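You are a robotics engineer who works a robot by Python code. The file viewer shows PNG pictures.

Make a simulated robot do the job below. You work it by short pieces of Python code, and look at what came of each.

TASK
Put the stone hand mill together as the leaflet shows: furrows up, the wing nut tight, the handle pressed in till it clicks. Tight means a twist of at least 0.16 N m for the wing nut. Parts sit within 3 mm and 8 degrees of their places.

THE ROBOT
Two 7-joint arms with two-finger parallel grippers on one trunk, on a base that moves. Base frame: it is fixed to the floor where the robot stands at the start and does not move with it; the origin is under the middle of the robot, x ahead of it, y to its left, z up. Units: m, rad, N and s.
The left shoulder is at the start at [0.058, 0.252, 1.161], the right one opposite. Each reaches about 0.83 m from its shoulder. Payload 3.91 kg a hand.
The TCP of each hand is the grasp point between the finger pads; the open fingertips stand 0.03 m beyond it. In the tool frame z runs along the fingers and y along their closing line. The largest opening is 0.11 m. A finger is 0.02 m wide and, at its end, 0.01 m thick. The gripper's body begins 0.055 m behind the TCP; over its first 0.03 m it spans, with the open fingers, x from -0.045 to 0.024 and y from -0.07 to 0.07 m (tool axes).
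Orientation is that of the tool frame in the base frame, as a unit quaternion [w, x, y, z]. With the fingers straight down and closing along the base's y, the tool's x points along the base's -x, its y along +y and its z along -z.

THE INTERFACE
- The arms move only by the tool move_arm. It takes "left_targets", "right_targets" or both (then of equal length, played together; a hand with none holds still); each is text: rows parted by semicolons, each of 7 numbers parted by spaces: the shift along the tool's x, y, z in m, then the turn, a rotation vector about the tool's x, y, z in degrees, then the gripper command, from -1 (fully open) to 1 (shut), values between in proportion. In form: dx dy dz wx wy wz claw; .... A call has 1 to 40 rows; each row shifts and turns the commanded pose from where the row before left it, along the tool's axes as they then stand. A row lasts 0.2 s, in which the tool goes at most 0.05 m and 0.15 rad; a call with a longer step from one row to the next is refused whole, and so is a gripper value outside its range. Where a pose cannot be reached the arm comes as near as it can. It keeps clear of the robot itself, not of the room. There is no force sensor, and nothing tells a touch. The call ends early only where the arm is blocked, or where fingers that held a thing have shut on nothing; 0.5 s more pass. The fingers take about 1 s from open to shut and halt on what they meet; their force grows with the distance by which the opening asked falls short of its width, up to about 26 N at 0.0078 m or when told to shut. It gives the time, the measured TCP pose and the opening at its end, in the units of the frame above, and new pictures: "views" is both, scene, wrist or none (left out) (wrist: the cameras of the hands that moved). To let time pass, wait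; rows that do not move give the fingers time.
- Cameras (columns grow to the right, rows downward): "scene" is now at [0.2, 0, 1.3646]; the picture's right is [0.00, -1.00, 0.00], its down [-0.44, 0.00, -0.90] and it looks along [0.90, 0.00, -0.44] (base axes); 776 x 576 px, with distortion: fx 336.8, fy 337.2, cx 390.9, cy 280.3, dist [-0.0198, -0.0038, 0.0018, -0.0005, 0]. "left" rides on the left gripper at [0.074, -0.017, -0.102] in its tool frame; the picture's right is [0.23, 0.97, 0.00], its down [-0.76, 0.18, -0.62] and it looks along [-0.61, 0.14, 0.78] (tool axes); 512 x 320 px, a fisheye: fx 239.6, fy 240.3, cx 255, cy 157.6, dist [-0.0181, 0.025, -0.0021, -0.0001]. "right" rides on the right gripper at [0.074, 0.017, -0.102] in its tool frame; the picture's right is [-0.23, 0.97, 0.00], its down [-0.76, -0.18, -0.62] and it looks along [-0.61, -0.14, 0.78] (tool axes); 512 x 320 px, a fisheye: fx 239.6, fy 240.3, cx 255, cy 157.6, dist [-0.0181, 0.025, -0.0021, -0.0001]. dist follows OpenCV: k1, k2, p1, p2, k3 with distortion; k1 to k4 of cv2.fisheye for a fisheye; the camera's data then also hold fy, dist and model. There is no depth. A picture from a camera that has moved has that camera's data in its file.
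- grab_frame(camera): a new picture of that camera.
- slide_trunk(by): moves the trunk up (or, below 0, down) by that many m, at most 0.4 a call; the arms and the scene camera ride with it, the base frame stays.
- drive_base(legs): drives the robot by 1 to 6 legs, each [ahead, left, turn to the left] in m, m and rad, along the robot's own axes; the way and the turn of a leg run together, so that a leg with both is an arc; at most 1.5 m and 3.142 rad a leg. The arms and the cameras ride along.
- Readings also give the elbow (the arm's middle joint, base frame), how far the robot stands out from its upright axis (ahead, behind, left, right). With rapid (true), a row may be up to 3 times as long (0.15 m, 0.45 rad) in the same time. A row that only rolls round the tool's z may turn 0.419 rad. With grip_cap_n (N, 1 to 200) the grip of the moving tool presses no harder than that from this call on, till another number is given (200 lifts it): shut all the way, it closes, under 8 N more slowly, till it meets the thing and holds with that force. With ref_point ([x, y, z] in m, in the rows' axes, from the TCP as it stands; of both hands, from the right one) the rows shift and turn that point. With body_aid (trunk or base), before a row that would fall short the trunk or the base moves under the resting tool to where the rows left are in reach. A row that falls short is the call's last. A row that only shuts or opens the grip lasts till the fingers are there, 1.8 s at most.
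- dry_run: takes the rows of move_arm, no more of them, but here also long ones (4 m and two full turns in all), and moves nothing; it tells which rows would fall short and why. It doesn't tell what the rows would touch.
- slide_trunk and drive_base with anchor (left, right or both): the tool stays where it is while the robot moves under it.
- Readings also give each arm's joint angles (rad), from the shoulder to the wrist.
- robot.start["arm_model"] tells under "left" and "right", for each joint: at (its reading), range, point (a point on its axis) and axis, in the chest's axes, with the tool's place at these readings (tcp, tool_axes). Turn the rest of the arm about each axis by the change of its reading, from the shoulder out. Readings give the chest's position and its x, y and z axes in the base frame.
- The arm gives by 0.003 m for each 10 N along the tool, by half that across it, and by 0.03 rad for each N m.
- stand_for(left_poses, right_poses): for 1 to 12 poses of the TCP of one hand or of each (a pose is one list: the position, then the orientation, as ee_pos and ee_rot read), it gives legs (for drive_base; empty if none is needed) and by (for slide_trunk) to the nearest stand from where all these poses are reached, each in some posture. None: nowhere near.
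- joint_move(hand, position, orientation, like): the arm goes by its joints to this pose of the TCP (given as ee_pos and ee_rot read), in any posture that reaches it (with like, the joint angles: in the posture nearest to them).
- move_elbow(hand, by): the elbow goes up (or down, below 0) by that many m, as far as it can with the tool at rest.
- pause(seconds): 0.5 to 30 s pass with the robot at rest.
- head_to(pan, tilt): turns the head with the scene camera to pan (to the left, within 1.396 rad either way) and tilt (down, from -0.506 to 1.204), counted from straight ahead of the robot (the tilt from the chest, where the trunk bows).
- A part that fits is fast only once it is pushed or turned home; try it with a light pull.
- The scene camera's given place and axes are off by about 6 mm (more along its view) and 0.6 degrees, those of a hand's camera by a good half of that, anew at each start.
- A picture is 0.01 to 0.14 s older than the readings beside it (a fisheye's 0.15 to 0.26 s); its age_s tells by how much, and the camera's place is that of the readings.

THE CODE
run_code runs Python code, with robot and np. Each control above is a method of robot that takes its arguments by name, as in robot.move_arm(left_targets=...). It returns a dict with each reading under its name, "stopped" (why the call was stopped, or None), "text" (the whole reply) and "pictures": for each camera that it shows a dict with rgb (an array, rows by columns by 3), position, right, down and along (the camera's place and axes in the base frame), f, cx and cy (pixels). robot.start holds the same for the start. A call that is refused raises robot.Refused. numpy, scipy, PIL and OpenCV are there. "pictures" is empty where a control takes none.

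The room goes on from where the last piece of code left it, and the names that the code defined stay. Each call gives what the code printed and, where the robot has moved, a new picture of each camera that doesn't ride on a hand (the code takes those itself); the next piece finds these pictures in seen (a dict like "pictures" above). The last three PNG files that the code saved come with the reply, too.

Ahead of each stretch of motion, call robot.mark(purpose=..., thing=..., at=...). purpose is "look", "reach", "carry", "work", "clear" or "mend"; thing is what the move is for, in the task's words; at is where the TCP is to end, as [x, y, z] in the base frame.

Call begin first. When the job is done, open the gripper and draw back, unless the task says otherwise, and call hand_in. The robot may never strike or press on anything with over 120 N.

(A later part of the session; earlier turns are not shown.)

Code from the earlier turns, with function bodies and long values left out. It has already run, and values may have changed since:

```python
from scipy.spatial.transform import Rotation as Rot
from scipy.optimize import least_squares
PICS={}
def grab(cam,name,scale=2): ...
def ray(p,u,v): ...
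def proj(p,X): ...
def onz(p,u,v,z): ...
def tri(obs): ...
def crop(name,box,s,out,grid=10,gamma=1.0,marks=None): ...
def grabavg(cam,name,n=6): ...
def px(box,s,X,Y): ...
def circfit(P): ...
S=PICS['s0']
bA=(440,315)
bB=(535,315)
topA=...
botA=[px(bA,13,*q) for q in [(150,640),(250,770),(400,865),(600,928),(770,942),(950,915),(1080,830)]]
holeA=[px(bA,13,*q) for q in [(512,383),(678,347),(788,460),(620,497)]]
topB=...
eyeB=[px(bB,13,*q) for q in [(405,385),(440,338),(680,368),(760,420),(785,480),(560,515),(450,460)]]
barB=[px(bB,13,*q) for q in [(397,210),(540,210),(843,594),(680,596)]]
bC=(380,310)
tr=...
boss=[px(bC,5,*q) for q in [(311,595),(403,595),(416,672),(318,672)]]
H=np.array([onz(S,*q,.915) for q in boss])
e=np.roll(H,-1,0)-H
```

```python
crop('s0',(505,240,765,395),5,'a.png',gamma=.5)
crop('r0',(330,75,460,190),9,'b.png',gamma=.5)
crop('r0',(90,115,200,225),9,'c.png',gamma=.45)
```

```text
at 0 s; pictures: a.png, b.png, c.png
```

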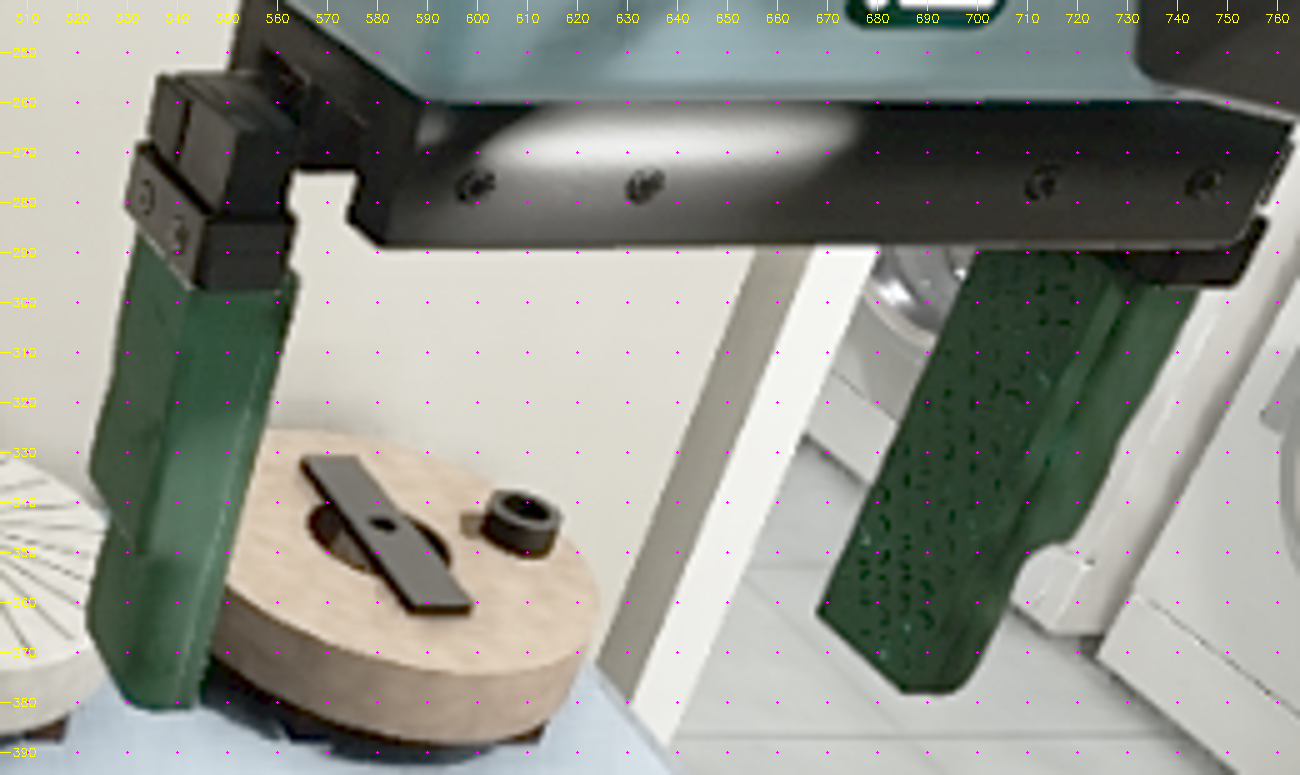

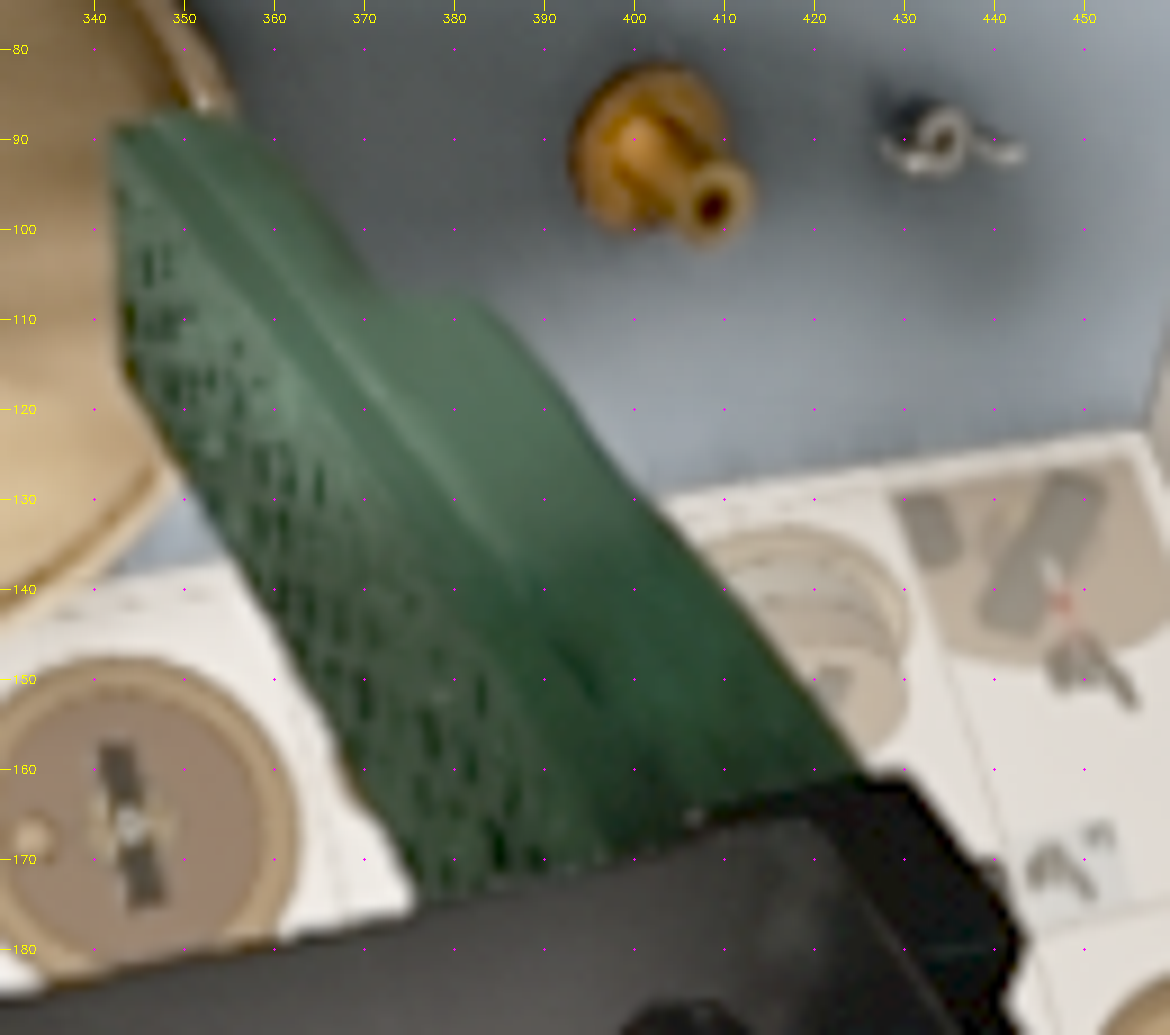

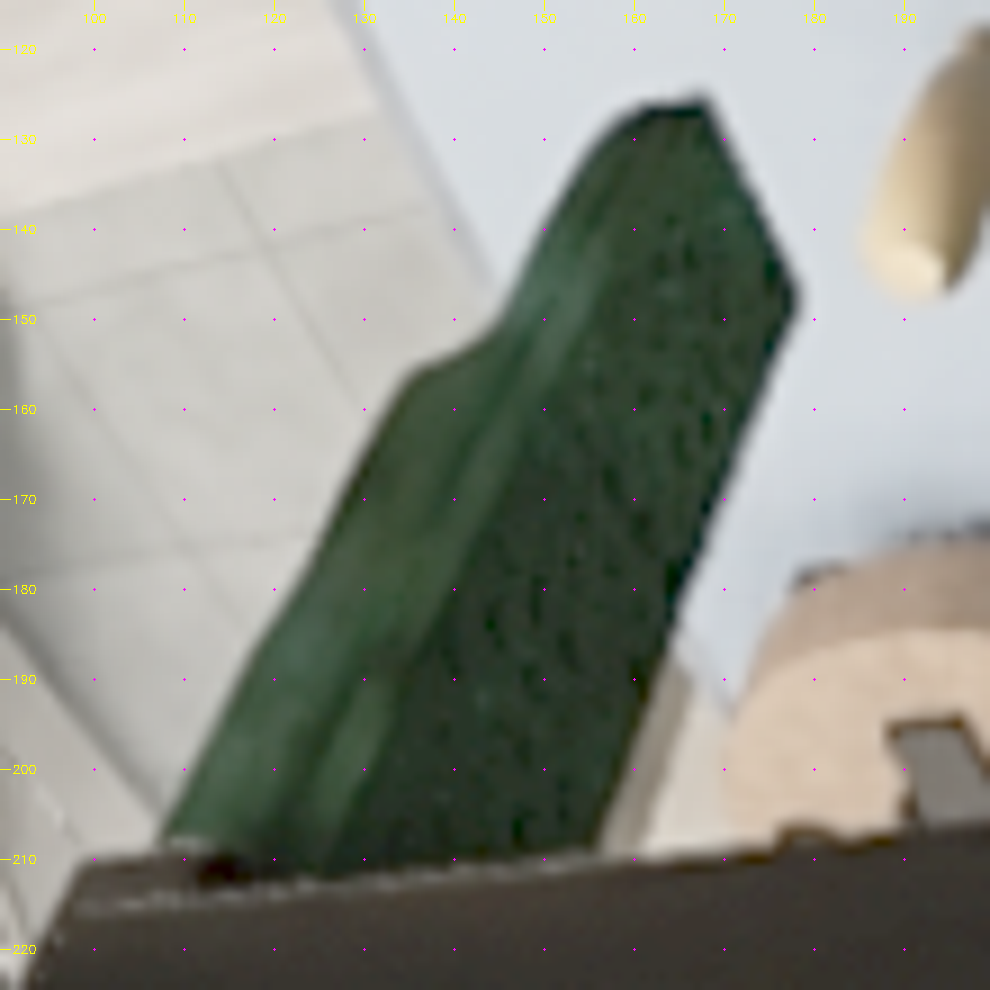

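```python
def Rq(q): return Rot.from_quat([q[1],q[2],q[3],q[0]]).as_matrix()
def qR(R):
    q=Rot.from_matrix(R).as_quat();return [q[3],q[0],q[1],q[2]]
st=robot.start
pR=np.array(st['right_ee_pos']);RR=Rq(st['right_ee_rot'])
def tool_plane(p,u,v,ax,val,pos=pR,R=RR):
    o,d=ray(p,u,v);o=R.T@(o-pos);d=R.T@d;return o+d*(val-o[ax])/d[ax]
for q in [(108,122),(160,112),(235,115),(385,293),(480,298),(670,520),(868,770),(900,768),(1025,935)]:
    print(q,tool_plane(PICS['r0'],*px((330,75),9,*q),0,.01))
for q in [(108,122),(120,375),(415,900)]: print('pad',tool_plane(PICS['r0'],*px((330,75),9,*q),1,.055))
for q in [(708,92),(630,105),(500,325),(410,375),(160,835)]:
    print(q,tool_plane(PICS['r0'],*px((90,115),9,*q),0,.01))
for q in [(708,92),(803,300),(597,850)]: print('pad',tool_plane(PICS['r0'],*px((90,115),9,*q),1,-.055))
for q in [(197,710),(135,710),(298,285),(200,290),(905,694),(960,692),(1030,560),(1075,535),(1197,288),(1243,285),(380,248),(1240,245)]:
    print('scene',q,tool_plane(S,*px((505,240),5,*q),0,.01))
print('slippers',onz(PICS['l0'],150,52,0.02),onz(PICS['l0'],130,55,0.02),onz(PICS['l0'],170,62,0.02),'brush',onz(PICS['l0'],205,93,0.02),onz(PICS['l0'],250,100,0.02))
print('corner',onz(PICS['l0'],305,60,0.0))
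```

```text
(108, 122) [0.01   0.0611 0.0357]
(160, 112) [0.01   0.0653 0.0361]
(235, 115) [0.01   0.0703 0.0339]
(385, 293) [0.01   0.0698 0.0063]
(480, 298) [0.01   0.0753 0.004 ]
(670, 520) [ 0.01    0.0753 -0.0203]
(868, 770) [ 0.01    0.0754 -0.0406]
(900, 768) [ 0.01    0.0771 -0.0409]
(1025, 935) [ 0.01    0.0772 -0.052 ]
pad [0.0195 0.055  0.0154]
pad [0.0017 0.055  0.0153]
pad [ 0.0017  0.055  -0.0345]
(708, 92) [ 0.01   -0.0568  0.0345]
(630, 105) [ 0.01   -0.0646  0.036 ]
(500, 325) [ 0.01   -0.0647  0.0074]
(410, 375) [ 0.01   -0.0711  0.0037]
(160, 835) [ 0.01   -0.0713 -0.0375]
pad [ 0.0115 -0.055   0.0313]
pad [-0.0077 -0.055   0.0305]
pad [-0.0081 -0.055  -0.025 ]
scene (197, 710) [0.01   0.0633 0.0215]
scene (135, 710) [0.01   0.0724 0.0214]
scene (298, 285) [ 0.01    0.0649 -0.0492]
scene (200, 290) [ 0.01    0.0773 -0.0484]
scene (905, 694) [ 0.01   -0.0421  0.0191]
scene (960, 692) [ 0.01   -0.0505  0.0188]
scene (1030, 560) [ 0.01   -0.0508 -0.0054]
scene (1075, 535) [ 0.01   -0.0555 -0.0097]
scene (1197, 288) [ 0.01   -0.0547 -0.0492]
scene (1243, 285) [ 0.01   -0.0609 -0.0497]
scene (380, 248) [ 0.01    0.0557 -0.0545]
scene (1240, 245) [ 0.01   -0.0577 -0.0556]
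slippers [ 0.5813 -0.3951  0.02  ] [ 0.6117 -0.5252  0.02  ] [ 0.6271 -0.2674  0.02  ] brush [ 0.7852 -0.0385  0.02  ] [0.7755 0.2297 0.02  ]
corner [0.4645 0.474  0.    ]
at 0 s; pictures: none, as the robot has not moved
```

```python
crop('l0',(70,70,190,185),8,'a.png',gamma=.5)
crop('l0',(310,110,420,220),8,'b.png',gamma=.5)
crop('r0',(395,110,505,255),7,'c.png',gamma=.8)
```

```text
at 0 s; pictures: a.png, b.png, c.png
```

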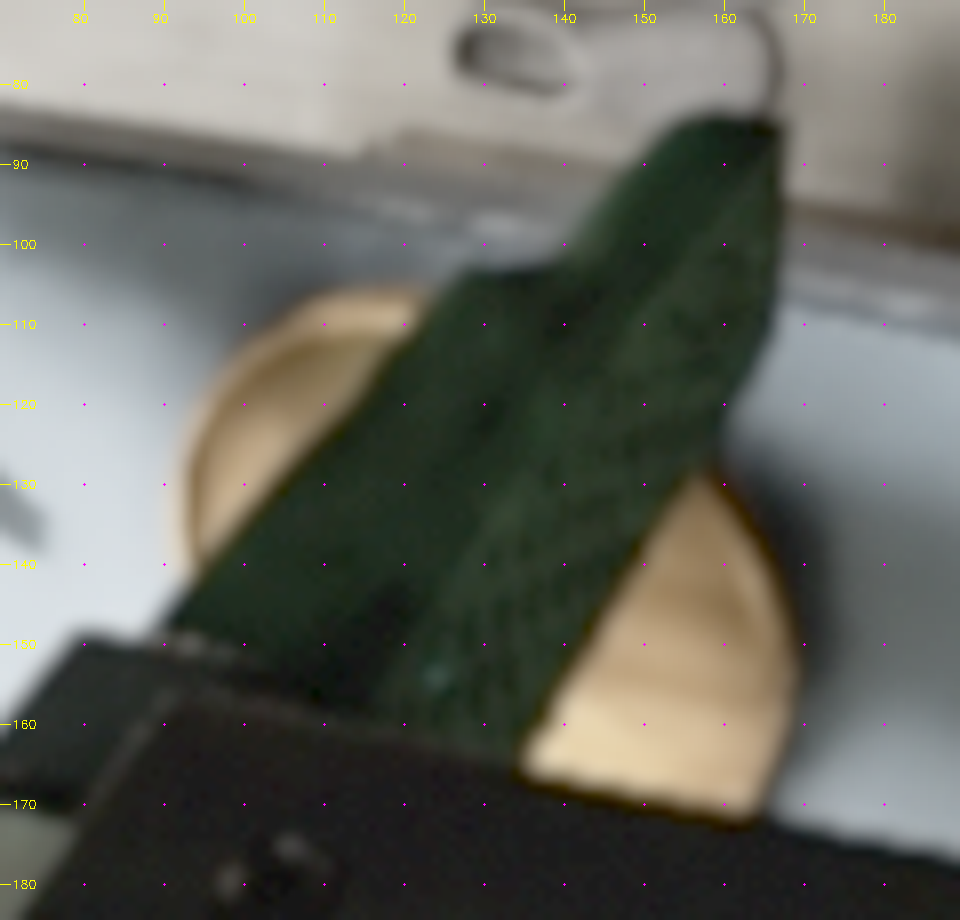

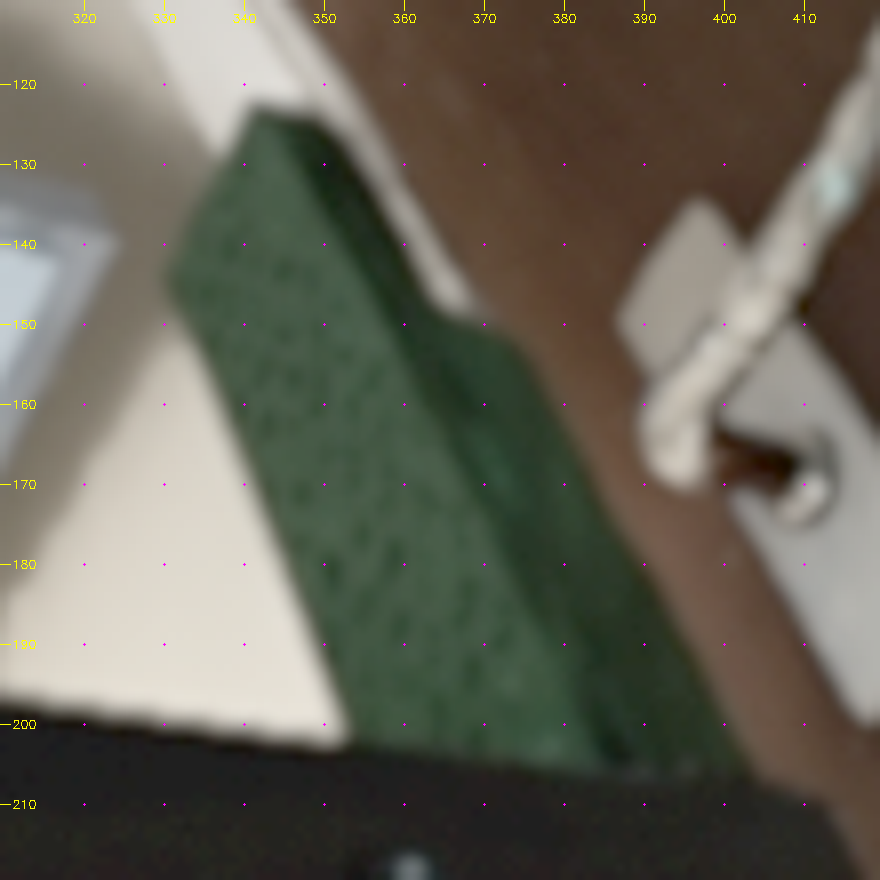

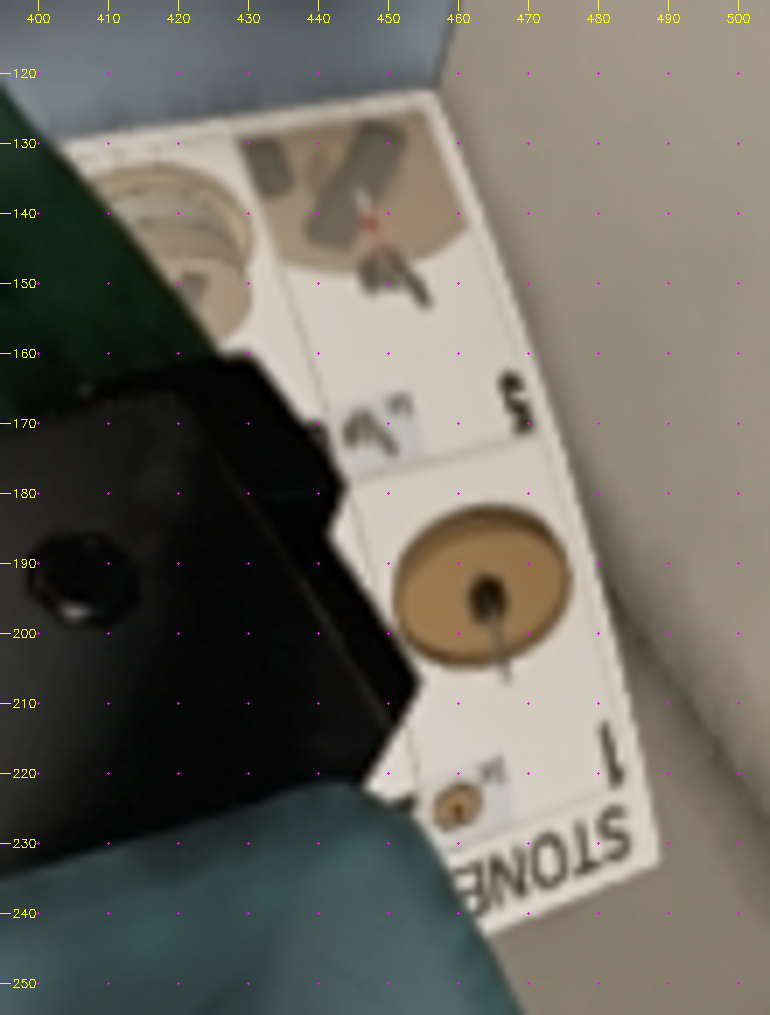

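```python
RAW={k:dict(v) for k,v in PICS.items()}
CAL={c:np.zeros(6) for c in ('scene','left','right')}
def corr(p,c):
    M=np.c_[p['right'],p['down'],p['along']]
    U,_,Vt=np.linalg.svd(M);M=U@Vt
    M2=M@Rot.from_rotvec(c[3:]).as_matrix()
    q=dict(p);q['position']=np.array(p['position'])+M@c[:3];q['right'],q['down'],q['along']=M2.T
    return q
def applycal():
    for k,v in RAW.items(): PICS[k]=corr(v,CAL[v['cam']])
pL=np.array(st['left_ee_pos']);RL=Rq(st['left_ee_rot'])
lf=lambda X,Y:px((210,235),6,X,Y)
PTS={
'spin':[('s0',455.7,405.5),('r0',317.6,131)],
'handle':[('s0',609.5,417),('r0',191,144.5),('l0',42,143)],
'bossNL':[('s0',443,454.5),('r0',315,100.5)],
'bossNR':[('s0',461.5,454.5),('r0',301,102.3)],
'barR':[('s0',*barB[2]),('r0',188,196.3)],
'barL':[('s0',*barB[3]),('r0',196,195.5)],
'batten':[('s0',517.3,387.7),('r0',248.5,168)],
'bush':[('s0',310.4,439.1),('r0',408.6,97.4),('l0',216,168.1)],
'nut':[('s0',256.3,448),('r0',434.2,90),('l0',254.6,169.4)],
'lfBL':[('s0',*lf(52,998)),('r0',*px((395,110),7,436,88))],
'lfTL':[('s0',*lf(85,53)),('r0',*px((395,110),7,662,860))],
'lf1':[('s0',*lf(250,390)),('r0',*px((395,110),7,488,598))],
'lf5':[('s0',*lf(238,840)),('r0',*px((395,110),7,370,224))],
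'lf8':[('s0',*lf(1191,803)),('r0',*px((330,75),9,130,826))],
'lf8h':[('s0',*lf(1272,803)),('r0',*px((330,75),9,32,838))],
'holeN':[('s0',*holeA[3]),('r0',274.6,192.3)],
}
# finger pad corners: pic, pose, sx, sy, pixel
FING=[('r0',pR,RR,1,1,px((330,75),9,108,124)),('r0',pR,RR,-1,1,px((330,75),9,118,375)),
('r0',pR,RR,1,-1,px((90,115),9,708,92)),('r0',pR,RR,-1,-1,px((90,115),9,805,298)),
('l0',pL,RL,1,-1,px((70,70),8,783,122)),('l0',pL,RL,-1,-1,px((70,70),8,775,338)),
('l0',pL,RL,1,1,px((310,110),8,252,100)),('l0',pL,RL,-1,1,px((310,110),8,160,278)),
('s0',pR,RR,1,1,px((505,240),5,197,711)),('s0',pR,RR,1,-1,px((505,240),5,903,695)),('s0',pR,RR,-1,-1,px((505,240),5,816,611))]
SIG={'scene':np.r_[.004,.004,.008,[np.radians(.45)]*3],'left':np.r_[.0025,.0025,.004,[np.radians(.28)]*3]};SIG['right']=SIG['left']
cams=['scene','left','right']
def ba(verbose=True):
    names=list(PTS)
    x0=np.r_[np.concatenate([CAL[c] for c in cams]),0,0,0,np.concatenate([tri(PTS[n])[0] for n in names])]
    def f(x):
        C={c:x[6*i:6*i+6] for i,c in enumerate(cams)};g=x[18:21]
        P={k:corr(v,C[v['cam']]) for k,v in RAW.items()}
        r=[C[c]/SIG[c] for c in cams]+[g/[.0007,.0005,.001]]
        for n,p,R,sx,sy,uv in FING:
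            r.append((proj(P[n],p+R@[sx*(.01+g[0]),sy*(.055+g[1]),.03+g[2]])[0]-uv)/.7)
        for i,n in enumerate(names):
            for k,u,v in PTS[n]: r.append((proj(P[k],x[21+3*i:24+3*i])[0]-[u,v])/.5)
        return np.concatenate(r)
    s=least_squares(f,x0,loss='soft_l1',f_scale=2,x_scale=.001)
    sd=np.sqrt(np.diag(np.linalg.inv(s.jac.T@s.jac)))
    for i,c in enumerate(cams): CAL[c]=s.x[6*i:6*i+6];print(c,CAL[c][:3]*1000,np.degrees(CAL[c][3:]))
    applycal();print('g',s.x[18:21],'fing res',s.fun[21:21+2*len(FING)].round(1))
    out={}
    for i,n in enumerate(names):
        X=s.x[21+3*i:24+3*i];out[n]=X
        if verbose:print(n,X,(sd[21+3*i:24+3*i]*1000).round(1),[float(np.linalg.norm(proj(PICS[k],X)[0]-[u,v]).round(1)) for k,u,v in PTS[n]])
    return out
X=ba()
```

```text
scene [3.5498 2.4276 0.1067] [-0.4223  0.6708  0.7018]
left [2.1669 4.0045 4.2258] [-0.1498 -0.15   -0.2126]
right [-1.6232  1.4701  5.4663] [-0.1336 -0.0815 -0.0124]
g [-0.0005  0.0003 -0.0001] fing res [-0.3  0.6 -0.1 -0.3 -0.1 -0.3  0.4 -0.2  0.5  0.1 -0.   0.6 -0.5 -0.8  0.1  0.4 -0.6 -0.4  0.9 -0.2 -0.1  0.2]
spin [ 0.5562 -0.1026  0.975 ] [3.  1.1 3.7] [0.3, 0.4]
handle [ 0.5448 -0.3319  0.9564] [4.2 3.8 5.5] [0.4, 0.3, 0.5]
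bossNL [ 0.5429 -0.0874  0.8852] [3.4 1.3 5. ] [0.3, 0.4]
bossNR [ 0.5409 -0.1159  0.8868] [3.3 1.4 5. ] [0.2, 0.3]
barR [ 0.6987 -0.4114  0.9336] [12.2  9.5 11.4] [0.0, 0.1]
barL [ 0.7127 -0.3977  0.9214] [12.3  8.9 11.4] [0.2, 0.2]
batten [ 0.6987 -0.2619  0.8673] [8.1 3.9 8.8] [0.1, 0.2]
bush [0.5586 0.119  0.905 ] [3.2 1.7 4.3] [0.3, 0.2, 0.2]
nut [0.561  0.2089 0.8826] [3.7 2.5 5. ] [0.3, 0.3, 0.2]
lfBL [0.6673 0.3184 0.8772] [6.3 5.3 7.1] [0.2, 0.3]
lfTL [0.8179 0.3127 1.1362] [6.8 4.6 3.6] [0.1, 0.1]
lf1 [0.7636 0.258  1.0405] [6.3 4.  4.3] [0.1, 0.1]
lf5 [0.6952 0.2619 0.9152] [6.1 4.3 6.1] [0.1, 0.1]
lf8 [ 0.693  -0.0413  0.9272] [5.5 1.5 5.3] [0.1, 0.2]
lf8h [ 0.6906 -0.0667  0.9283] [5.5 1.5 5.4] [0.1, 0.1]
holeN [ 0.7469 -0.2081  0.9172] [8.3 2.8 7.4] [0.0, 0.1]
at 0 s; pictures: none, as the robot has not moved
```

```python
S=PICS['s0'];zt=.868
for z in (0.915,0.92,0.925):
    print('z',z,circfit([onz(S,*q,z) for q in topA]),circfit([onz(S,*q,z) for q in topB]),circfit([onz(S,*q,z) for q in eyeB]))
    H=np.array([onz(S,*q,z) for q in holeA]);e=np.roll(H,-1,0)-H;print(H.mean(0),np.linalg.norm(e,axis=1),np.degrees(np.arctan2(e[:,1],e[:,0])))
for z in (.88,.885,.89,.895):print(z,circfit([onz(S,*q,z) for q in botA]),onz(S,*botA[4],z))
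print(onz(S,*px(bA,13,780,771),.92))
print('back edge',onz(S,445,341.5,zt),'batten',onz(S,517.3,387.7,zt),onz(S,467,387.4,zt),onz(S,612.5,388.3,zt),onz(S,562.5,388,zt))
print('table',onz(S,623,371,zt),onz(S,755,531,zt),onz(S,400,526,zt),onz(S,214,403,zt))
for z in (.89,.9):print(circfit([onz(S,*q,z) for q in tr]))
H=np.array([onz(S,*q,.912) for q in boss]);e=np.roll(H,-1,0)-H;print(H.mean(0),np.linalg.norm(e,axis=1),np.degrees(np.arctan2(e[:,1],e[:,0])))
print('leaflet',onz(S,219,401,.872),onz(S,439.5,402,.872),onz(S,*lf(1380,52),1.136))
print('floor corner',onz(PICS['l0'],305,60,0.0),onz(PICS['l0'],315,25,0.0),onz(PICS['r0'],372,8,0.0))
print('door handle rays',ray(PICS['l0'],395,166),ray(PICS['l0'],423,110))
def Rdown(xdir_deg,tilt=0):
    # tool x points along azimuth xdir (deg from base +x), fingers tilted toward that azimuth by tilt
    a=np.radians(xdir_deg);t=np.radians(tilt);h=np.array([np.cos(a),np.sin(a),0]);u=np.array([0,0,1.])
    z=np.sin(t)*h-np.cos(t)*u;x=np.cos(t)*h+np.sin(t)*u
    return np.c_[x,np.cross(z,x),z]
def pose(p,R): return [float(v) for v in list(p)+qR(R)]
Lp=[pose([.70,-.14,.93],Rdown(-42,38)),pose([.48,-.03,.93],Rdown(-60,38)),pose([.48,-.03,1.04],Rdown(-60,38)),pose([.558,.119,.91],Rdown(0)),pose([.556,-.10,1.04],Rdown(0)),pose([.56,.209,.90],Rdown(90))]
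Rp=[pose([.785,-.28,.93],Rdown(100)),pose([.785,-.28,1.03],Rdown(100)),pose([.55,-.17,.93],Rdown(82)),pose([.77,-.41,.945],Rdown(180)),pose([.545,-.33,.95],Rdown(180))]
print(robot.stand_for(left_poses=Lp,right_poses=Rp))
```

```text
z 0.915 (array([ 0.7679, -0.2187]), np.float64(0.08156966654957208), np.float64(0.0004952589208523462)) (array([ 0.762 , -0.4109]), np.float64(0.08198049098587823), np.float64(0.00044419736509223776)) (array([ 0.7619, -0.4112]), np.float64(0.02796916106540562), np.float64(0.00047825647189154064))
[ 0.7689 -0.2191  0.915 ] [0.0315 0.0314 0.0308 0.0312] [ -73.4719 -162.715   106.0661   18.5338]
z 0.92 (array([ 0.7615, -0.2163]), np.float64(0.08065802166559786), np.float64(0.0004897237718130851)) (array([ 0.7557, -0.4063]), np.float64(0.08106425461574218), np.float64(0.0004392328939537864)) (array([ 0.7556, -0.4066]), np.float64(0.027656570078179857), np.float64(0.0004729113468681091))
[ 0.7625 -0.2166  0.92  ] [0.0311 0.0311 0.0304 0.0309] [ -73.4719 -162.715   106.0661   18.5338]
z 0.925 (array([ 0.7552, -0.2139]), np.float64(0.07974637678162909), np.float64(0.00048418862277380565)) (array([ 0.7494, -0.4018]), np.float64(0.0801480182456045), np.float64(0.00043426842281529284)) (array([ 0.7493, -0.4021]), np.float64(0.027343979090964414), np.float64(0.00046756622184470324))
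[ 0.7561 -0.2142  0.925 ] [0.0308 0.0307 0.0301 0.0305] [ -73.4719 -162.715   106.0661   18.5338]
0.88 (array([ 0.7698, -0.2187]), np.float64(0.08160256688313881), np.float64(0.0002879697341761416)) [ 0.6885 -0.2196  0.88  ]
0.885 (array([ 0.7639, -0.2165]), np.float64(0.08075672761191707), np.float64(0.00028498482672294174)) [ 0.6835 -0.2174  0.885 ]
0.89 (array([ 0.758 , -0.2143]), np.float64(0.07991088834068948), np.float64(0.00028199991926979387)) [ 0.6784 -0.2151  0.89  ]
0.895 (array([ 0.7521, -0.212 ]), np.float64(0.07906504906946915), np.float64(0.00027901501181659146)) [ 0.6733 -0.2129  0.895 ]
[ 0.6815 -0.2133  0.92  ]
back edge [ 0.8518 -0.1409  0.868 ] batten [ 0.6977 -0.2616  0.868 ] [ 0.7012 -0.1611  0.868 ] [ 0.6903 -0.4523  0.868 ] [ 0.6943 -0.3519  0.868 ]
table [ 0.739  -0.5051  0.868 ] [ 0.4243 -0.4931  0.868 ] [ 0.4505 -0.017   0.868 ] [0.6703 0.3299 0.868 ]
(array([ 0.5595, -0.1041]), np.float64(0.10422002699036627), np.float64(0.0011258927839128605))
(array([ 0.5519, -0.102 ]), np.float64(0.10201373461878777), np.float64(0.0011020581262938106))
[ 0.5545 -0.1014  0.912 ] [0.0292 0.0279 0.0297 0.0279] [-91.4034 176.8548  88.5893  -4.1361]
leaflet [0.6714 0.3197 0.872 ] [ 0.661  -0.0999  0.872 ] [ 0.8039 -0.1049  1.136 ]
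floor corner [0.4735 0.4728 0.    ] [0.264 0.465 0.   ] [0.4732 0.4663 0.    ]
door handle rays (array([0.195 , 0.125 , 1.3071]), array([ 0.406 ,  0.6613, -0.6307])) (array([0.195 , 0.125 , 1.3071]), array([ 0.1693,  0.6972, -0.6966]))
{'stopped': None, 'text': 'legs: [[0.15, -0.15, 0.0], [0.0, 0.0, 0.262]]\nby: -0.1', 'legs': [[0.15, -0.15, 0.0], [0.0, 0.0, 0.262]], 'by': -0.1, 'pictures': {}}
at 0 s; pictures: scene
```

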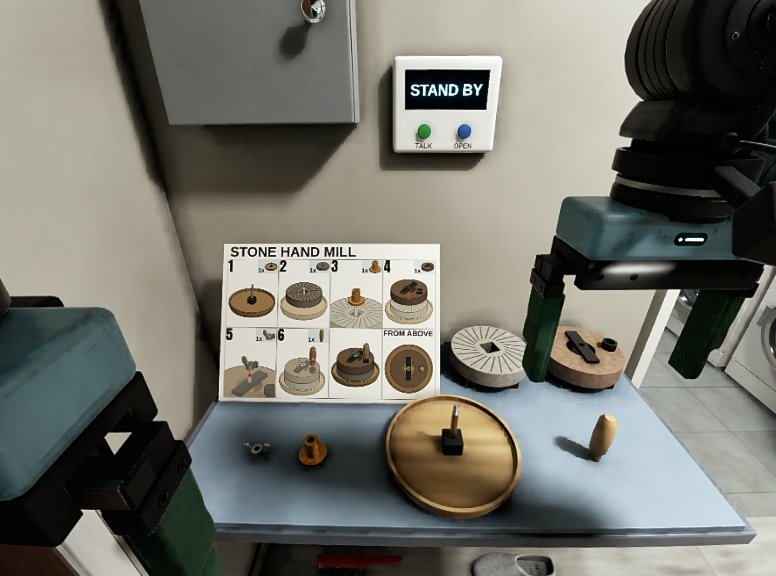

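```python
AM=robot.start['arm_model']
def fk(hand,q,ch):
    m=AM[hand];R=np.eye(3);t=np.zeros(3);pts=[];axs=[]
    for i in range(7):
        p=np.array(m['point'][i]);a=np.array(m['axis'][i]);a=a/np.linalg.norm(a)
        pts.append(R@p+t);axs.append(R@a)
        Ri=Rot.from_rotvec(a*(q[i]-m['at'][i])).as_matrix()
        t=R@(p-Ri@p)+t;R=R@Ri
    cp,cR=ch
    return cp+cR@(R@m['tcp']+t),cR@R@np.array(m['tool_axes']).T,np.array(pts)@cR.T+cp,np.array(axs)@cR.T
def chest(s): return np.array(s['chest position']),np.array(s['chest axes']).T
for h in('left','right'):
    o=fk(h,st[h+'_joint angles'],chest(st));print(o[0],st[h+'_ee_pos'],o[1].round(2).tolist(),o[2][3])
def ik(hand,p,R,q,ch,n=60):
    q=np.array(q,float);lo,hi=np.array(AM[hand]['range']).T
    for _ in range(n):
        P,RR_,pts,axs=fk(hand,q,ch)
        e=np.r_[p-P,.3*Rot.from_matrix(R@RR_.T).as_rotvec()]
        J=np.r_[np.cross(axs,P-pts).T,.3*axs.T]
        Jp=J.T@np.linalg.inv(J@J.T+1e-4*np.eye(6))
        push=np.clip(lo+.3-q,0,1)-np.clip(q-hi+.3,0,1)
        dq=Jp@e+(np.eye(7)-Jp@J)@push*.3
        q=np.clip(q+np.clip(dq,-.2,.2),lo,hi)
        if np.linalg.norm(e)<2e-4:break
    return q,np.linalg.norm(e),pts[3]
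def track(hand,q,ch,poses,show=True):
    p0,R0=fk(hand,q,ch)[:2]
    for nm,p,R in poses:
        p=np.array(p);w=Rot.from_matrix(R0.T@R).as_rotvec();n=int(max(np.linalg.norm(w)/.15,np.linalg.norm(p-p0)/.04))+1;em=0
        for i in range(1,n+1):
            q,e,el=ik(hand,p0+(p-p0)*i/n,R0@Rot.from_rotvec(w*i/n).as_matrix(),q,ch);em=max(em,e)
        if show:print(hand,nm,q.round(2),'err',round(em,4),'elbow',el.round(2))
        p0,R0=p,R
    return q
for d in ([.15,-.12,0],[.14,-.15,0]):
    ch=(chest(st)[0]+d,chest(st)[1]);print(d)
    track('left',st['left_joint angles'],ch,[('mid',[.55,-.03,1.1],Rdown(-110,15)),('pick',[.69,-.14,.93],Rdown(-42,35)),('lift',[.69,-.14,1.03],Rdown(-42,35)),('over',[.5,-.015,1.03],Rdown(-60,35)),('place',[.5,-.015,.93],Rdown(-60,35)),('bush',[.558,.119,.91],Rdown(-90)),('bush2',[.556,-.1,1.04],Rdown(-90)),('nut',[.56,.209,.90],Rdown(-90)),('nut2',[.556,-.1,1.0],Rdown(-90)),('nut2',[.556,-.1,1.0],Rdown(-200)),('nut2',[.556,-.1,1.0],Rdown(-300))])
    track('right',st['right_joint angles'],ch,[('pick',[.775,-.28,.93],Rdown(100)),('lift',[.775,-.28,1.03],Rdown(100)),('over',[.55,-.17,1.03],Rdown(82)),('place',[.55,-.17,.93],Rdown(82)),('runner',[.756,-.41,.945],Rdown(180)),('runner2',[.556,-.1,1.05],Rdown(180)),('handle',[.545,-.33,.95],Rdown(180))])
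print(onz(PICS['r0'],48,97,0),onz(PICS['r0'],85,137,0))
```

```text
[0.2648 0.1399 1.2087] [0.2638, 0.1403, 1.2072] [[-1.0, 0.0, 0.0], [0.0, 1.0, 0.0], [-0.0, 0.0, -1.0]] [0.3456 0.398  1.2505]
[ 0.3957 -0.1742  1.2128] [0.3961, -0.1749, 1.2119] [[-1.0, -0.0, 0.0], [-0.0, 1.0, -0.0], [-0.0, -0.0, -1.0]] [ 0.3187 -0.4365  1.2601]
[0.15, -0.12, 0]
left mid [ 2.17  0.64 -1.39  2.   -1.19  1.54 -0.51] err 0.0001 elbow [0.49 0.31 1.22]
left pick [ 1.86  0.38 -1.63  1.76 -2.14  1.02  0.79] err 0.0 elbow [0.52 0.23 1.12]
left lift [ 2.02  0.39 -1.53  1.79 -1.94  1.15  0.75] err 0.0 elbow [0.53 0.23 1.17]
left over [ 2.01  0.96 -1.48  2.51 -1.82  1.11  0.63] err 0.0202 elbow [0.42 0.39 1.17]
left place [ 1.77  0.95 -1.66  2.51 -2.22  1.01  0.64] err 0.0223 elbow [0.42 0.39 1.11]
left bush [ 2.04  0.96 -1.83  2.16 -1.67  1.37 -0.37] err 0.0001 elbow [0.42 0.39 1.16]
left bush2 [ 2.22  0.32 -1.61  1.89 -1.36  1.54 -0.  ] err 0.0 elbow [0.53 0.21 1.23]
left nut [ 2.03  1.2  -1.84  2.12 -1.69  1.36 -0.64] err 0.0 elbow [0.36 0.43 1.16]
left nut2 [ 2.15  0.32 -1.64  1.91 -1.45  1.5   0.01] err 0.0 elbow [0.53 0.21 1.21]
left nut2 [ 2.09  0.32 -1.58  1.91 -1.48  1.56 -1.9 ] err 0.0001 elbow [0.53 0.21 1.19]
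left nut2 [ 1.95  0.31 -1.44  1.91 -1.57  1.7  -3.  ] err 0.1908 elbow [0.53 0.21 1.15]
right pick [ 1.99  0.37 -1.69  1.11 -1.52  1.45 -1.01] err 0.0001 elbow [ 0.53 -0.46  1.15]
right lift [ 2.13  0.37 -1.64  1.1  -1.45  1.61 -1.01] err 0.0 elbow [ 0.53 -0.46  1.2 ]
right over [ 2.2   0.41 -1.61  1.98 -1.38  1.53  0.13] err 0.0 elbow [ 0.52 -0.48  1.23]
right place [ 2.05  0.4  -1.75  1.99 -1.6   1.4   0.16] err 0.0 elbow [ 0.53 -0.47  1.17]
right runner [ 2.04  0.67 -1.74  1.28 -1.5   1.45 -2.55] err 0.0 elbow [ 0.49 -0.56  1.17]
right runner2 [ 2.24  0.2  -1.6   1.79 -1.33  1.54 -1.56] err 0.0 elbow [ 0.53 -0.41  1.24]
right handle [ 2.11  0.91 -1.78  2.22 -1.58  1.44 -1.84] err 0.0 elbow [ 0.44 -0.62  1.18]
[0.14, -0.15, 0]
left mid [ 2.16  0.72 -1.39  2.   -1.18  1.57 -0.59] err 0.0001 elbow [0.46 0.3  1.21]
left pick [ 1.84  0.46 -1.61  1.78 -2.12  1.01  0.72] err 0.0 elbow [0.51 0.22 1.11]
left lift [ 2.    0.46 -1.51  1.8  -1.92  1.14  0.68] err 0.0 elbow [0.51 0.22 1.17]
left over [ 1.99  1.08 -1.46  2.51 -1.75  1.08  0.48] err 0.0113 elbow [0.38 0.38 1.16]
left place [ 1.75  1.07 -1.63  2.5  -2.14  0.95  0.5 ] err 0.0132 elbow [0.38 0.38 1.11]
left bush [ 1.99  1.04 -1.77  2.12 -1.68  1.4  -0.48] err 0.0001 elbow [0.39 0.37 1.15]
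left bush2 [ 2.19  0.4  -1.57  1.92 -1.38  1.58 -0.05] err 0.0 elbow [0.51 0.21 1.22]
left nut [ 1.97  1.24 -1.77  2.05 -1.68  1.38 -0.75] err 0.0 elbow [0.33 0.41 1.15]
left nut2 [ 2.11  0.4  -1.61  1.94 -1.47  1.54 -0.04] err 0.0 elbow [0.51 0.21 1.2 ]
left nut2 [ 2.06  0.41 -1.56  1.94 -1.5   1.59 -1.96] err 0.0001 elbow [0.52 0.21 1.18]
left nut2 [ 1.95  0.4  -1.43  1.94 -1.57  1.7  -3.  ] err 0.2081 elbow [0.52 0.2  1.15]
right pick [ 1.98  0.27 -1.69  1.   -1.51  1.46 -1.02] err 0.0001 elbow [ 0.53 -0.46  1.15]
right lift [ 2.13  0.26 -1.64  0.99 -1.44  1.61 -1.03] err 0.0 elbow [ 0.52 -0.46  1.2 ]
right over [ 2.2   0.32 -1.61  1.88 -1.38  1.53  0.13] err 0.0 elbow [ 0.52 -0.48  1.23]
right place [ 2.05  0.3  -1.75  1.89 -1.58  1.4   0.15] err 0.0 elbow [ 0.52 -0.47  1.17]
right runner [ 2.04  0.59 -1.73  1.22 -1.49  1.45 -2.52] err 0.0 elbow [ 0.49 -0.56  1.17]
right runner2 [ 2.23  0.11 -1.59  1.67 -1.34  1.55 -1.58] err 0.0 elbow [ 0.52 -0.41  1.24]
right handle [ 2.11  0.8  -1.77  2.16 -1.57  1.43 -1.79] err 0.0 elbow [ 0.45 -0.62  1.18]
[ 0.4104 -1.8025  0.    ] [ 0.8394 -1.6546  0.    ]
at 0 s; pictures: none, as the robot has not moved
```

```python
from scipy.spatial import cKDTree
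def boxpts(x,y,z,h=.004):
    g=[np.linspace(a,b,max(2,int(abs(b-a)/h)+1)) for a,b in (x,y,z)]
    P=np.stack(np.meshgrid(*g,indexing='ij'),-1);m=np.ones(P.shape[:3],bool);m[1:-1,1:-1,1:-1]=False
    return P[m]
def handpts(w,hand):
    P=[]
    for s in(1,-1):
        P+= [boxpts((-.01,.01),(s*w/2,s*(w/2+.01)),(.003,.03)),boxpts((-.01,.01),(s*w/2,s*(w/2+.015)),(-.045,.003)),boxpts((-.012,.012),(s*w/2,s*(w/2+.016)),(-.075,-.04))]
    P.append(boxpts((-.045,.024),(-.062,.062),(-.125,-.055),.006))
    a=np.linspace(0,2*np.pi,30);P+=[np.c_[.05*np.cos(a),.05*np.sin(a),a*0+z] for z in np.arange(-.25,-.125,.01)]
    cy=-.017 if hand=='left' else .017
    P.append(boxpts((.045,.11),(cy-.03,cy+.03),(-.145,-.085),.006))
    return np.concatenate(P)
lb=np.array([.661,-.100,.868]);lt=np.array([.804,-.105,1.136]);ly=np.array([.03,1,0])
LEAF=np.array([lb+(lt-lb)*s+ly*t+np.array([.874,0,-.486])*k for s in np.linspace(0,1,100) for t in np.arange(0,.2,.003) for k in (0,.004)])
SP=np.array([[.556,-.102,z] for z in np.arange(.88,.976,.003)])
tL,tS=cKDTree(LEAF),cKDTree(SP)
def vpose(c,Rs,zc,az,tilt,w):
    # hand stands at azimuth az (deg from +y toward -x), leading pad corners touch the rim at height zc
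    R=Rdown(az-90,tilt);a=np.radians(az);out=np.array([-np.sin(a),np.cos(a),0])
    pc=np.r_[c[:2],zc]+out*np.sqrt(Rs**2-(w/2)**2)
    return pc-R@[.01,0,.03],R
cA=np.array([.7615,-.2163])
for w in(.03,.05,.07):
    HP=handpts(w,'left')
    for az in(35,40,45,50,55,60):
        row=[]
        for tl in(15,25,35,45):
            p,R=vpose(cA,.0807,.908,az,tl,w);W=HP@R.T+p
            row.append((tl,round(tL.query(W)[0].min()*1000),round(tS.query(W)[0].min()*1000-5)))
        print(w,az,'first contact',round(az-np.degrees(np.arcsin(w/2/.0807))),row)
```

```text
0.03 35 first contact 24 [(15, 0, 64), (25, 0, 50), (35, 0, 39), (45, 1, 36)]
0.03 40 first contact 29 [(15, 1, 62), (25, 1, 45), (35, 0, 27), (45, 0, 17)]
0.03 45 first contact 34 [(15, 0, 65), (25, 1, 46), (35, 1, 23), (45, 4, -1)]
0.03 50 first contact 39 [(15, 3, 70), (25, 3, 50), (35, 11, 27), (45, 13, 2)]
0.03 55 first contact 44 [(15, 11, 73), (25, 13, 53), (35, 20, 29), (45, 23, 3)]
0.03 60 first contact 49 [(15, 19, 74), (25, 22, 54), (35, 29, 30), (45, 33, 1)]
0.05 35 first contact 17 [(15, 0, 66), (25, 0, 52), (35, 0, 40), (45, 0, 36)]
0.05 40 first contact 22 [(15, 1, 65), (25, 1, 47), (35, 1, 28), (45, 0, 17)]
0.05 45 first contact 27 [(15, 1, 68), (25, 1, 48), (35, 1, 25), (45, 0, 1)]
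0.05 50 first contact 32 [(15, 3, 72), (25, 3, 52), (35, 7, 29), (45, 5, 3)]
0.05 55 first contact 37 [(15, 11, 75), (25, 12, 55), (35, 16, 31), (45, 14, 5)]
0.05 60 first contact 42 [(15, 19, 76), (25, 21, 56), (35, 25, 31), (45, 23, 2)]
0.07 35 first contact 9 [(15, 0, 69), (25, 1, 54), (35, 0, 41), (45, 0, 36)]
0.07 40 first contact 14 [(15, 1, 69), (25, 0, 50), (35, 0, 31), (45, 0, 17)]
0.07 45 first contact 19 [(15, 0, 71), (25, 0, 52), (35, 1, 28), (45, 0, 3)]
0.07 50 first contact 24 [(15, 3, 76), (25, 2, 56), (35, 1, 32), (45, 1, 6)]
0.07 55 first contact 29 [(15, 11, 79), (25, 10, 59), (35, 8, 35), (45, 5, 8)]
0.07 60 first contact 34 [(15, 19, 80), (25, 18, 60), (35, 16, 34), (45, 14, 4)]
at 0 s; pictures: none, as the robot has not moved
```

```python
def lpose(c,Rs,zc,az,tilt,gam,w=0):
    a=np.radians(az);out=np.array([-np.sin(a),np.cos(a),0])
    R=Rot.from_rotvec(-out*np.radians(gam)).as_matrix()@Rdown(az-90,tilt)
    pc=np.r_[c[:2],zc]+out*np.sqrt(Rs**2-(w/2*np.cos(np.radians(gam)))**2)
    return pc-R@[.01,0,.03],R
a_=np.linspace(0,2*np.pi,300)
RIM=np.concatenate([np.c_[cA[0]+r*np.cos(a_),cA[1]+r*np.sin(a_),a_*0+.886+.011] for r in(.098,.101,.104)]);tR=cKDTree(RIM)
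pr,Rr=vpose(cA,.0807,.902,182,0,.11);WR=handpts(.11,'right')@Rr.T+pr;tH=cKDTree(WR);print(pr,WR[:,0].max())
HP=handpts(0,'left')
for az in(10,15,20,25,30):
    for gm in(20,30,40,50):
        row=[]
        for tl in(10,20,30,40):
            p,R=lpose(cA,.0807,.910,az,tl,gm);W=HP@R.T+p
            row.append((tl,round(tL.query(W)[0].min()*1000),round(tS.query(W)[0].min()*1000-5),round(tR.query(W)[0].min()*1000),round(tH.query(W)[0].min()*1000)))
        print(az,gm,row)
```

```text
[ 0.7639 -0.2853  0.932 ] 0.8352855265297408
10 20 [(10, 0, 83, 6, 2), (20, 0, 83, 4, 1), (30, 1, 83, 0, 10), (40, 0, 84, 1, 36)]
10 30 [(10, 1, 60, 5, 12), (20, 0, 60, 3, 20), (30, 0, 60, 1, 28), (40, 0, 65, 1, 46)]
10 40 [(10, 0, 37, 4, 35), (20, 0, 39, 2, 43), (30, 0, 40, 1, 53), (40, 0, 52, 1, 65)]
10 50 [(10, 11, 19, 3, 38), (20, 1, 15, 2, 57), (30, 1, 26, 1, 71), (40, 0, 45, 1, 84)]
15 20 [(10, 0, 70, 6, 1), (20, 1, 70, 4, 2), (30, 0, 70, 0, 10), (40, 0, 70, 1, 35)]
15 30 [(10, 1, 48, 5, 12), (20, 0, 48, 3, 23), (30, 0, 48, 1, 32), (40, 0, 49, 1, 48)]
15 40 [(10, 9, 25, 4, 32), (20, 3, 29, 2, 47), (30, 1, 30, 1, 56), (40, 0, 35, 1, 68)]
15 50 [(10, 16, 15, 3, 32), (20, 7, 6, 2, 57), (30, 1, 11, 1, 71), (40, 1, 27, 1, 84)]
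20 20 [(10, 1, 60, 6, 1), (20, 0, 56, 3, 2), (30, 0, 56, 1, 12), (40, 1, 56, 1, 36)]
20 30 [(10, 3, 39, 5, 12), (20, 1, 35, 3, 24), (30, 1, 36, 1, 35), (40, 1, 36, 1, 50)]
20 40 [(10, 18, 18, 4, 26), (20, 10, 18, 2, 48), (30, 2, 21, 1, 60), (40, 0, 21, 1, 71)]
20 50 [(10, 20, 12, 3, 26), (20, 13, 5, 2, 50), (30, 4, 0, 1, 72), (40, 1, 9, 1, 84)]
25 20 [(10, 1, 53, 6, 1), (20, 1, 43, 3, 3), (30, 0, 41, 1, 14), (40, 1, 41, 2, 37)]
25 30 [(10, 11, 36, 5, 11), (20, 9, 22, 2, 25), (30, 4, 22, 1, 39), (40, 0, 23, 1, 53)]
25 40 [(10, 22, 24, 4, 20), (20, 16, 5, 2, 43), (30, 8, 10, 1, 63), (40, 1, 12, 1, 75)]
25 50 [(10, 24, 24, 3, 19), (20, 18, 0, 2, 44), (30, 11, 0, 1, 70), (40, 3, -1, 1, 85)]
30 20 [(10, 3, 51, 6, 1), (20, 2, 34, 3, 4), (30, 3, 25, 1, 18), (40, 1, 25, 2, 39)]
30 30 [(10, 20, 41, 5, 10), (20, 18, 17, 3, 26), (30, 11, 7, 1, 41), (40, 4, 11, 1, 56)]
30 40 [(10, 26, 37, 4, 13), (20, 21, 12, 2, 37), (30, 15, -2, 1, 62), (40, 8, 2, 1, 78)]
30 50 [(10, 28, 36, 3, 13), (20, 23, 11, 2, 37), (30, 18, -3, 1, 63), (40, 11, -2, 1, 87)]
at 0 s; pictures: none, as the robot has not moved
```

```python
FL=np.diag([-1,-1,1.])
for az in(5,10,15,20,25):
    for gm in(25,32,40,47):
        row=[]
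        for tl in(0,5,10):
            p,R=lpose(cA,.0807,.910,az,tl,gm);R=R@FL;W=HP@R.T+p
            row.append((tl,round(tL.query(W)[0].min()*1000),round(tS.query(W)[0].min()*1000-5),round(tR.query(W)[0].min()*1000),round(tH.query(W)[0].min()*1000)))
        print(az,gm,row)
def Rz(d): return Rot.from_euler('z',d,degrees=True).as_matrix()
cS=np.array([.556,-.102])
for d,yaw in (([.14,-.15,0],0),([.13,-.17,0],5)):
  ch=(Rz(yaw)@chest(st)[0]+d,Rz(yaw)@chest(st)[1]);print(d)
  for F in (np.eye(3),FL):
    def L(c,z,az):
        p,R=lpose(c,.0807,z,az,5,38);return p,R@F
    track('left',st['left_joint angles'],ch,[('above',*L(cA,1.05,18)),('pick',*L(cA,.91,18)),('lift',*L(cA,1.02,18)),('over',*L(cS,1.02,-2)),('place',*L(cS,.905,-2)),('up',*L(cS,1.0,-2)),('bush',[.558,.119,.91],Rdown(-90) if F[0,0]>0 else Rdown(180))])
  track('right',st['right_joint angles'],ch,[('pick',*vpose(cA,.0807,.902,182,0,.11)),('lift',*vpose(cA,.0807,1.01,182,0,.11)),('over',*vpose(cS,.0807,1.01,162,0,.11)),('place',*vpose(cS,.0807,.9,162,0,.11))])
```

```text
5 25 [(0, 1, 85, 9, 4), (5, 1, 83, 7, 13), (10, 0, 83, 6, 21)]
5 32 [(0, 0, 67, 8, 5), (5, 0, 65, 6, 13), (10, 0, 65, 5, 20)]
5 40 [(0, 0, 48, 7, 5), (5, 0, 47, 5, 12), (10, 0, 48, 4, 20)]
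5 47 [(0, 6, 36, 6, 11), (5, 4, 35, 5, 16), (10, 2, 32, 3, 23)]
10 25 [(0, 1, 79, 9, 3), (5, 1, 75, 7, 12), (10, 1, 72, 6, 20)]
10 32 [(0, 1, 63, 8, 4), (5, 1, 58, 6, 11), (10, 1, 55, 5, 19)]
10 40 [(0, 5, 46, 7, 4), (5, 2, 40, 5, 11), (10, 1, 37, 4, 19)]
10 47 [(0, 15, 26, 6, 14), (5, 12, 27, 5, 18), (10, 10, 28, 3, 25)]
15 25 [(0, 2, 74, 9, 3), (5, 1, 70, 7, 12), (10, 0, 64, 6, 19)]
15 32 [(0, 1, 58, 8, 3), (5, 1, 55, 6, 11), (10, 1, 48, 5, 18)]
15 40 [(0, 14, 37, 7, 5), (5, 11, 37, 5, 12), (10, 9, 31, 4, 19)]
15 47 [(0, 23, 17, 6, 17), (5, 20, 17, 5, 21), (10, 15, 17, 3, 27)]
20 25 [(0, 2, 61, 9, 3), (5, 1, 61, 7, 11), (10, 1, 60, 6, 19)]
20 32 [(0, 9, 45, 8, 3), (5, 7, 45, 6, 11), (10, 5, 45, 5, 18)]
20 40 [(0, 23, 26, 7, 8), (5, 20, 26, 5, 14), (10, 18, 26, 4, 21)]
20 47 [(0, 26, 7, 6, 21), (5, 23, 7, 5, 25), (10, 20, 7, 3, 30)]
25 25 [(0, 7, 46, 9, 4), (5, 5, 46, 7, 11), (10, 4, 46, 6, 19)]
25 32 [(0, 18, 32, 8, 4), (5, 16, 32, 6, 11), (10, 14, 32, 5, 18)]
25 40 [(0, 27, 13, 7, 12), (5, 25, 14, 5, 17), (10, 22, 13, 4, 23)]
25 47 [(0, 28, -1, 6, 23), (5, 26, -1, 5, 28), (10, 23, -2, 3, 33)]
[0.14, -0.15, 0]
left above [ 2.15  0.22 -1.58  1.65 -2.09  1.6   0.12] err 0.0001 elbow [0.53 0.15 1.21]
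left pick [ 1.94  0.21 -1.74  1.63 -2.31  1.45  0.25] err 0.0 elbow [0.53 0.14 1.14]
left lift [ 2.11  0.22 -1.61  1.66 -2.13  1.57  0.16] err 0.0 elbow [0.53 0.15 1.2 ]
left over [ 2.14  0.8  -1.58  2.51 -2.11  1.54  0.13] err 0.0152 elbow [0.45 0.32 1.2 ]
left place [ 1.89  0.78 -1.82  2.5  -2.56  1.47  0.2 ] err 0.0183 elbow [0.45 0.32 1.13]
left up [ 2.1   0.8  -1.63  2.51 -2.19  1.53  0.15] err 0.018 elbow [0.45 0.32 1.19]
left bush [ 1.98  1.04 -1.75  2.12 -1.68  1.41 -0.48] err 0.0 elbow [0.39 0.37 1.15]
left above [ 2.3   0.21 -1.76  1.64 -1.95  1.46 -2.95] err 0.0001 elbow [0.52 0.14 1.25]
left pick [ 2.14  0.15 -1.99  1.63 -2.14  1.28 -2.75] err 0.0 elbow [0.53 0.12 1.2 ]
left lift [ 2.35  0.18 -1.9   1.66 -1.92  1.34 -2.87] err 0.0 elbow [0.51 0.13 1.27]
left over [ 2.71  0.67 -2.16  2.51 -2.07  1.14 -2.78] err 0.0166 elbow [0.42 0.29 1.33]
left place [ 2.36  0.58 -2.31  2.5  -2.54  1.22 -2.57] err 0.0198 elbow [0.48 0.27 1.25]
left up [ 2.68  0.64 -2.21  2.51 -2.16  1.13 -2.72] err 0.0197 elbow [0.43 0.28 1.32]
left bush [ 2.4   0.93 -2.27  2.12 -1.55  1.14 -2.04] err 0.0096 elbow [0.41 0.35 1.23]
right pick [ 2.    0.31 -1.71  1.09 -1.5   1.45 -0.84] err 0.0001 elbow [ 0.52 -0.48  1.16]
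right lift [ 2.16  0.31 -1.65  1.07 -1.42  1.62 -0.85] err 0.0 elbow [ 0.52 -0.47  1.21]
right over [ 2.24  0.31 -1.62  1.93 -1.34  1.52  0.34] err 0.0 elbow [ 0.51 -0.48  1.24]
right place [ 2.08  0.29 -1.78  1.94 -1.57  1.37  0.38] err 0.0 elbow [ 0.52 -0.47  1.18]
[0.13, -0.17, 0]
left above [ 2.14  0.15 -1.57  1.55 -2.09  1.54  0.03] err 0.0001 elbow [0.49 0.14 1.21]
left pick [ 1.93  0.14 -1.73  1.54 -2.31  1.39  0.16] err 0.0 elbow [0.5  0.13 1.14]
left lift [ 2.1   0.15 -1.61  1.57 -2.14  1.51  0.06] err 0.0 elbow [0.49 0.14 1.19]
left over [ 2.12  0.78 -1.58  2.46 -2.11  1.46  0.  ] err 0.0 elbow [0.4  0.32 1.19]
left place [ 1.88  0.76 -1.79  2.42 -2.53  1.38  0.08] err 0.0 elbow [0.41 0.32 1.12]
left up [ 2.09  0.78 -1.62  2.47 -2.19  1.45  0.02] err 0.0 elbow [0.4  0.32 1.18]
left bush [ 1.98  0.93 -1.75  2.   -1.66  1.4  -0.59] err 0.0 elbow [0.37 0.35 1.15]
left above [ 2.41  0.11 -1.91  1.55 -1.83  1.27 -3.  ] err 0.0002 elbow [0.47 0.12 1.29]
left pick [ 2.25  0.02 -2.13  1.54 -2.03  1.09 -2.77] err 0.0001 elbow [0.49 0.1  1.23]
left lift [ 2.46  0.06 -2.05  1.56 -1.8   1.14 -2.92] err 0.0001 elbow [0.47 0.11 1.3 ]
left over [ 2.76  0.6  -2.24  2.46 -2.07  0.98 -2.85] err 0.0001 elbow [0.37 0.27 1.35]
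left place [ 2.4   0.54 -2.34  2.42 -2.53  1.08 -2.63] err 0.0 elbow [0.43 0.26 1.26]
left up [ 2.7   0.59 -2.25  2.46 -2.16  1.   -2.8 ] err 0.0 elbow [0.38 0.27 1.33]
left bush [ 2.39  0.81 -2.27  1.99 -1.48  1.09 -2.16] err 0.0 elbow [0.38 0.33 1.24]
right pick [ 2.    0.4  -1.72  1.15 -1.51  1.44 -0.78] err 0.0001 elbow [ 0.54 -0.49  1.16]
right lift [ 2.16  0.4  -1.66  1.13 -1.42  1.62 -0.79] err 0.0 elbow [ 0.53 -0.49  1.21]
right over [ 2.24  0.36 -1.63  1.93 -1.34  1.52  0.39] err 0.0 elbow [ 0.53 -0.48  1.24]
right place [ 2.07  0.34 -1.78  1.94 -1.57  1.37  0.43] err 0.0 elbow [ 0.54 -0.47  1.18]
at 0 s; pictures: none, as the robot has not moved
```

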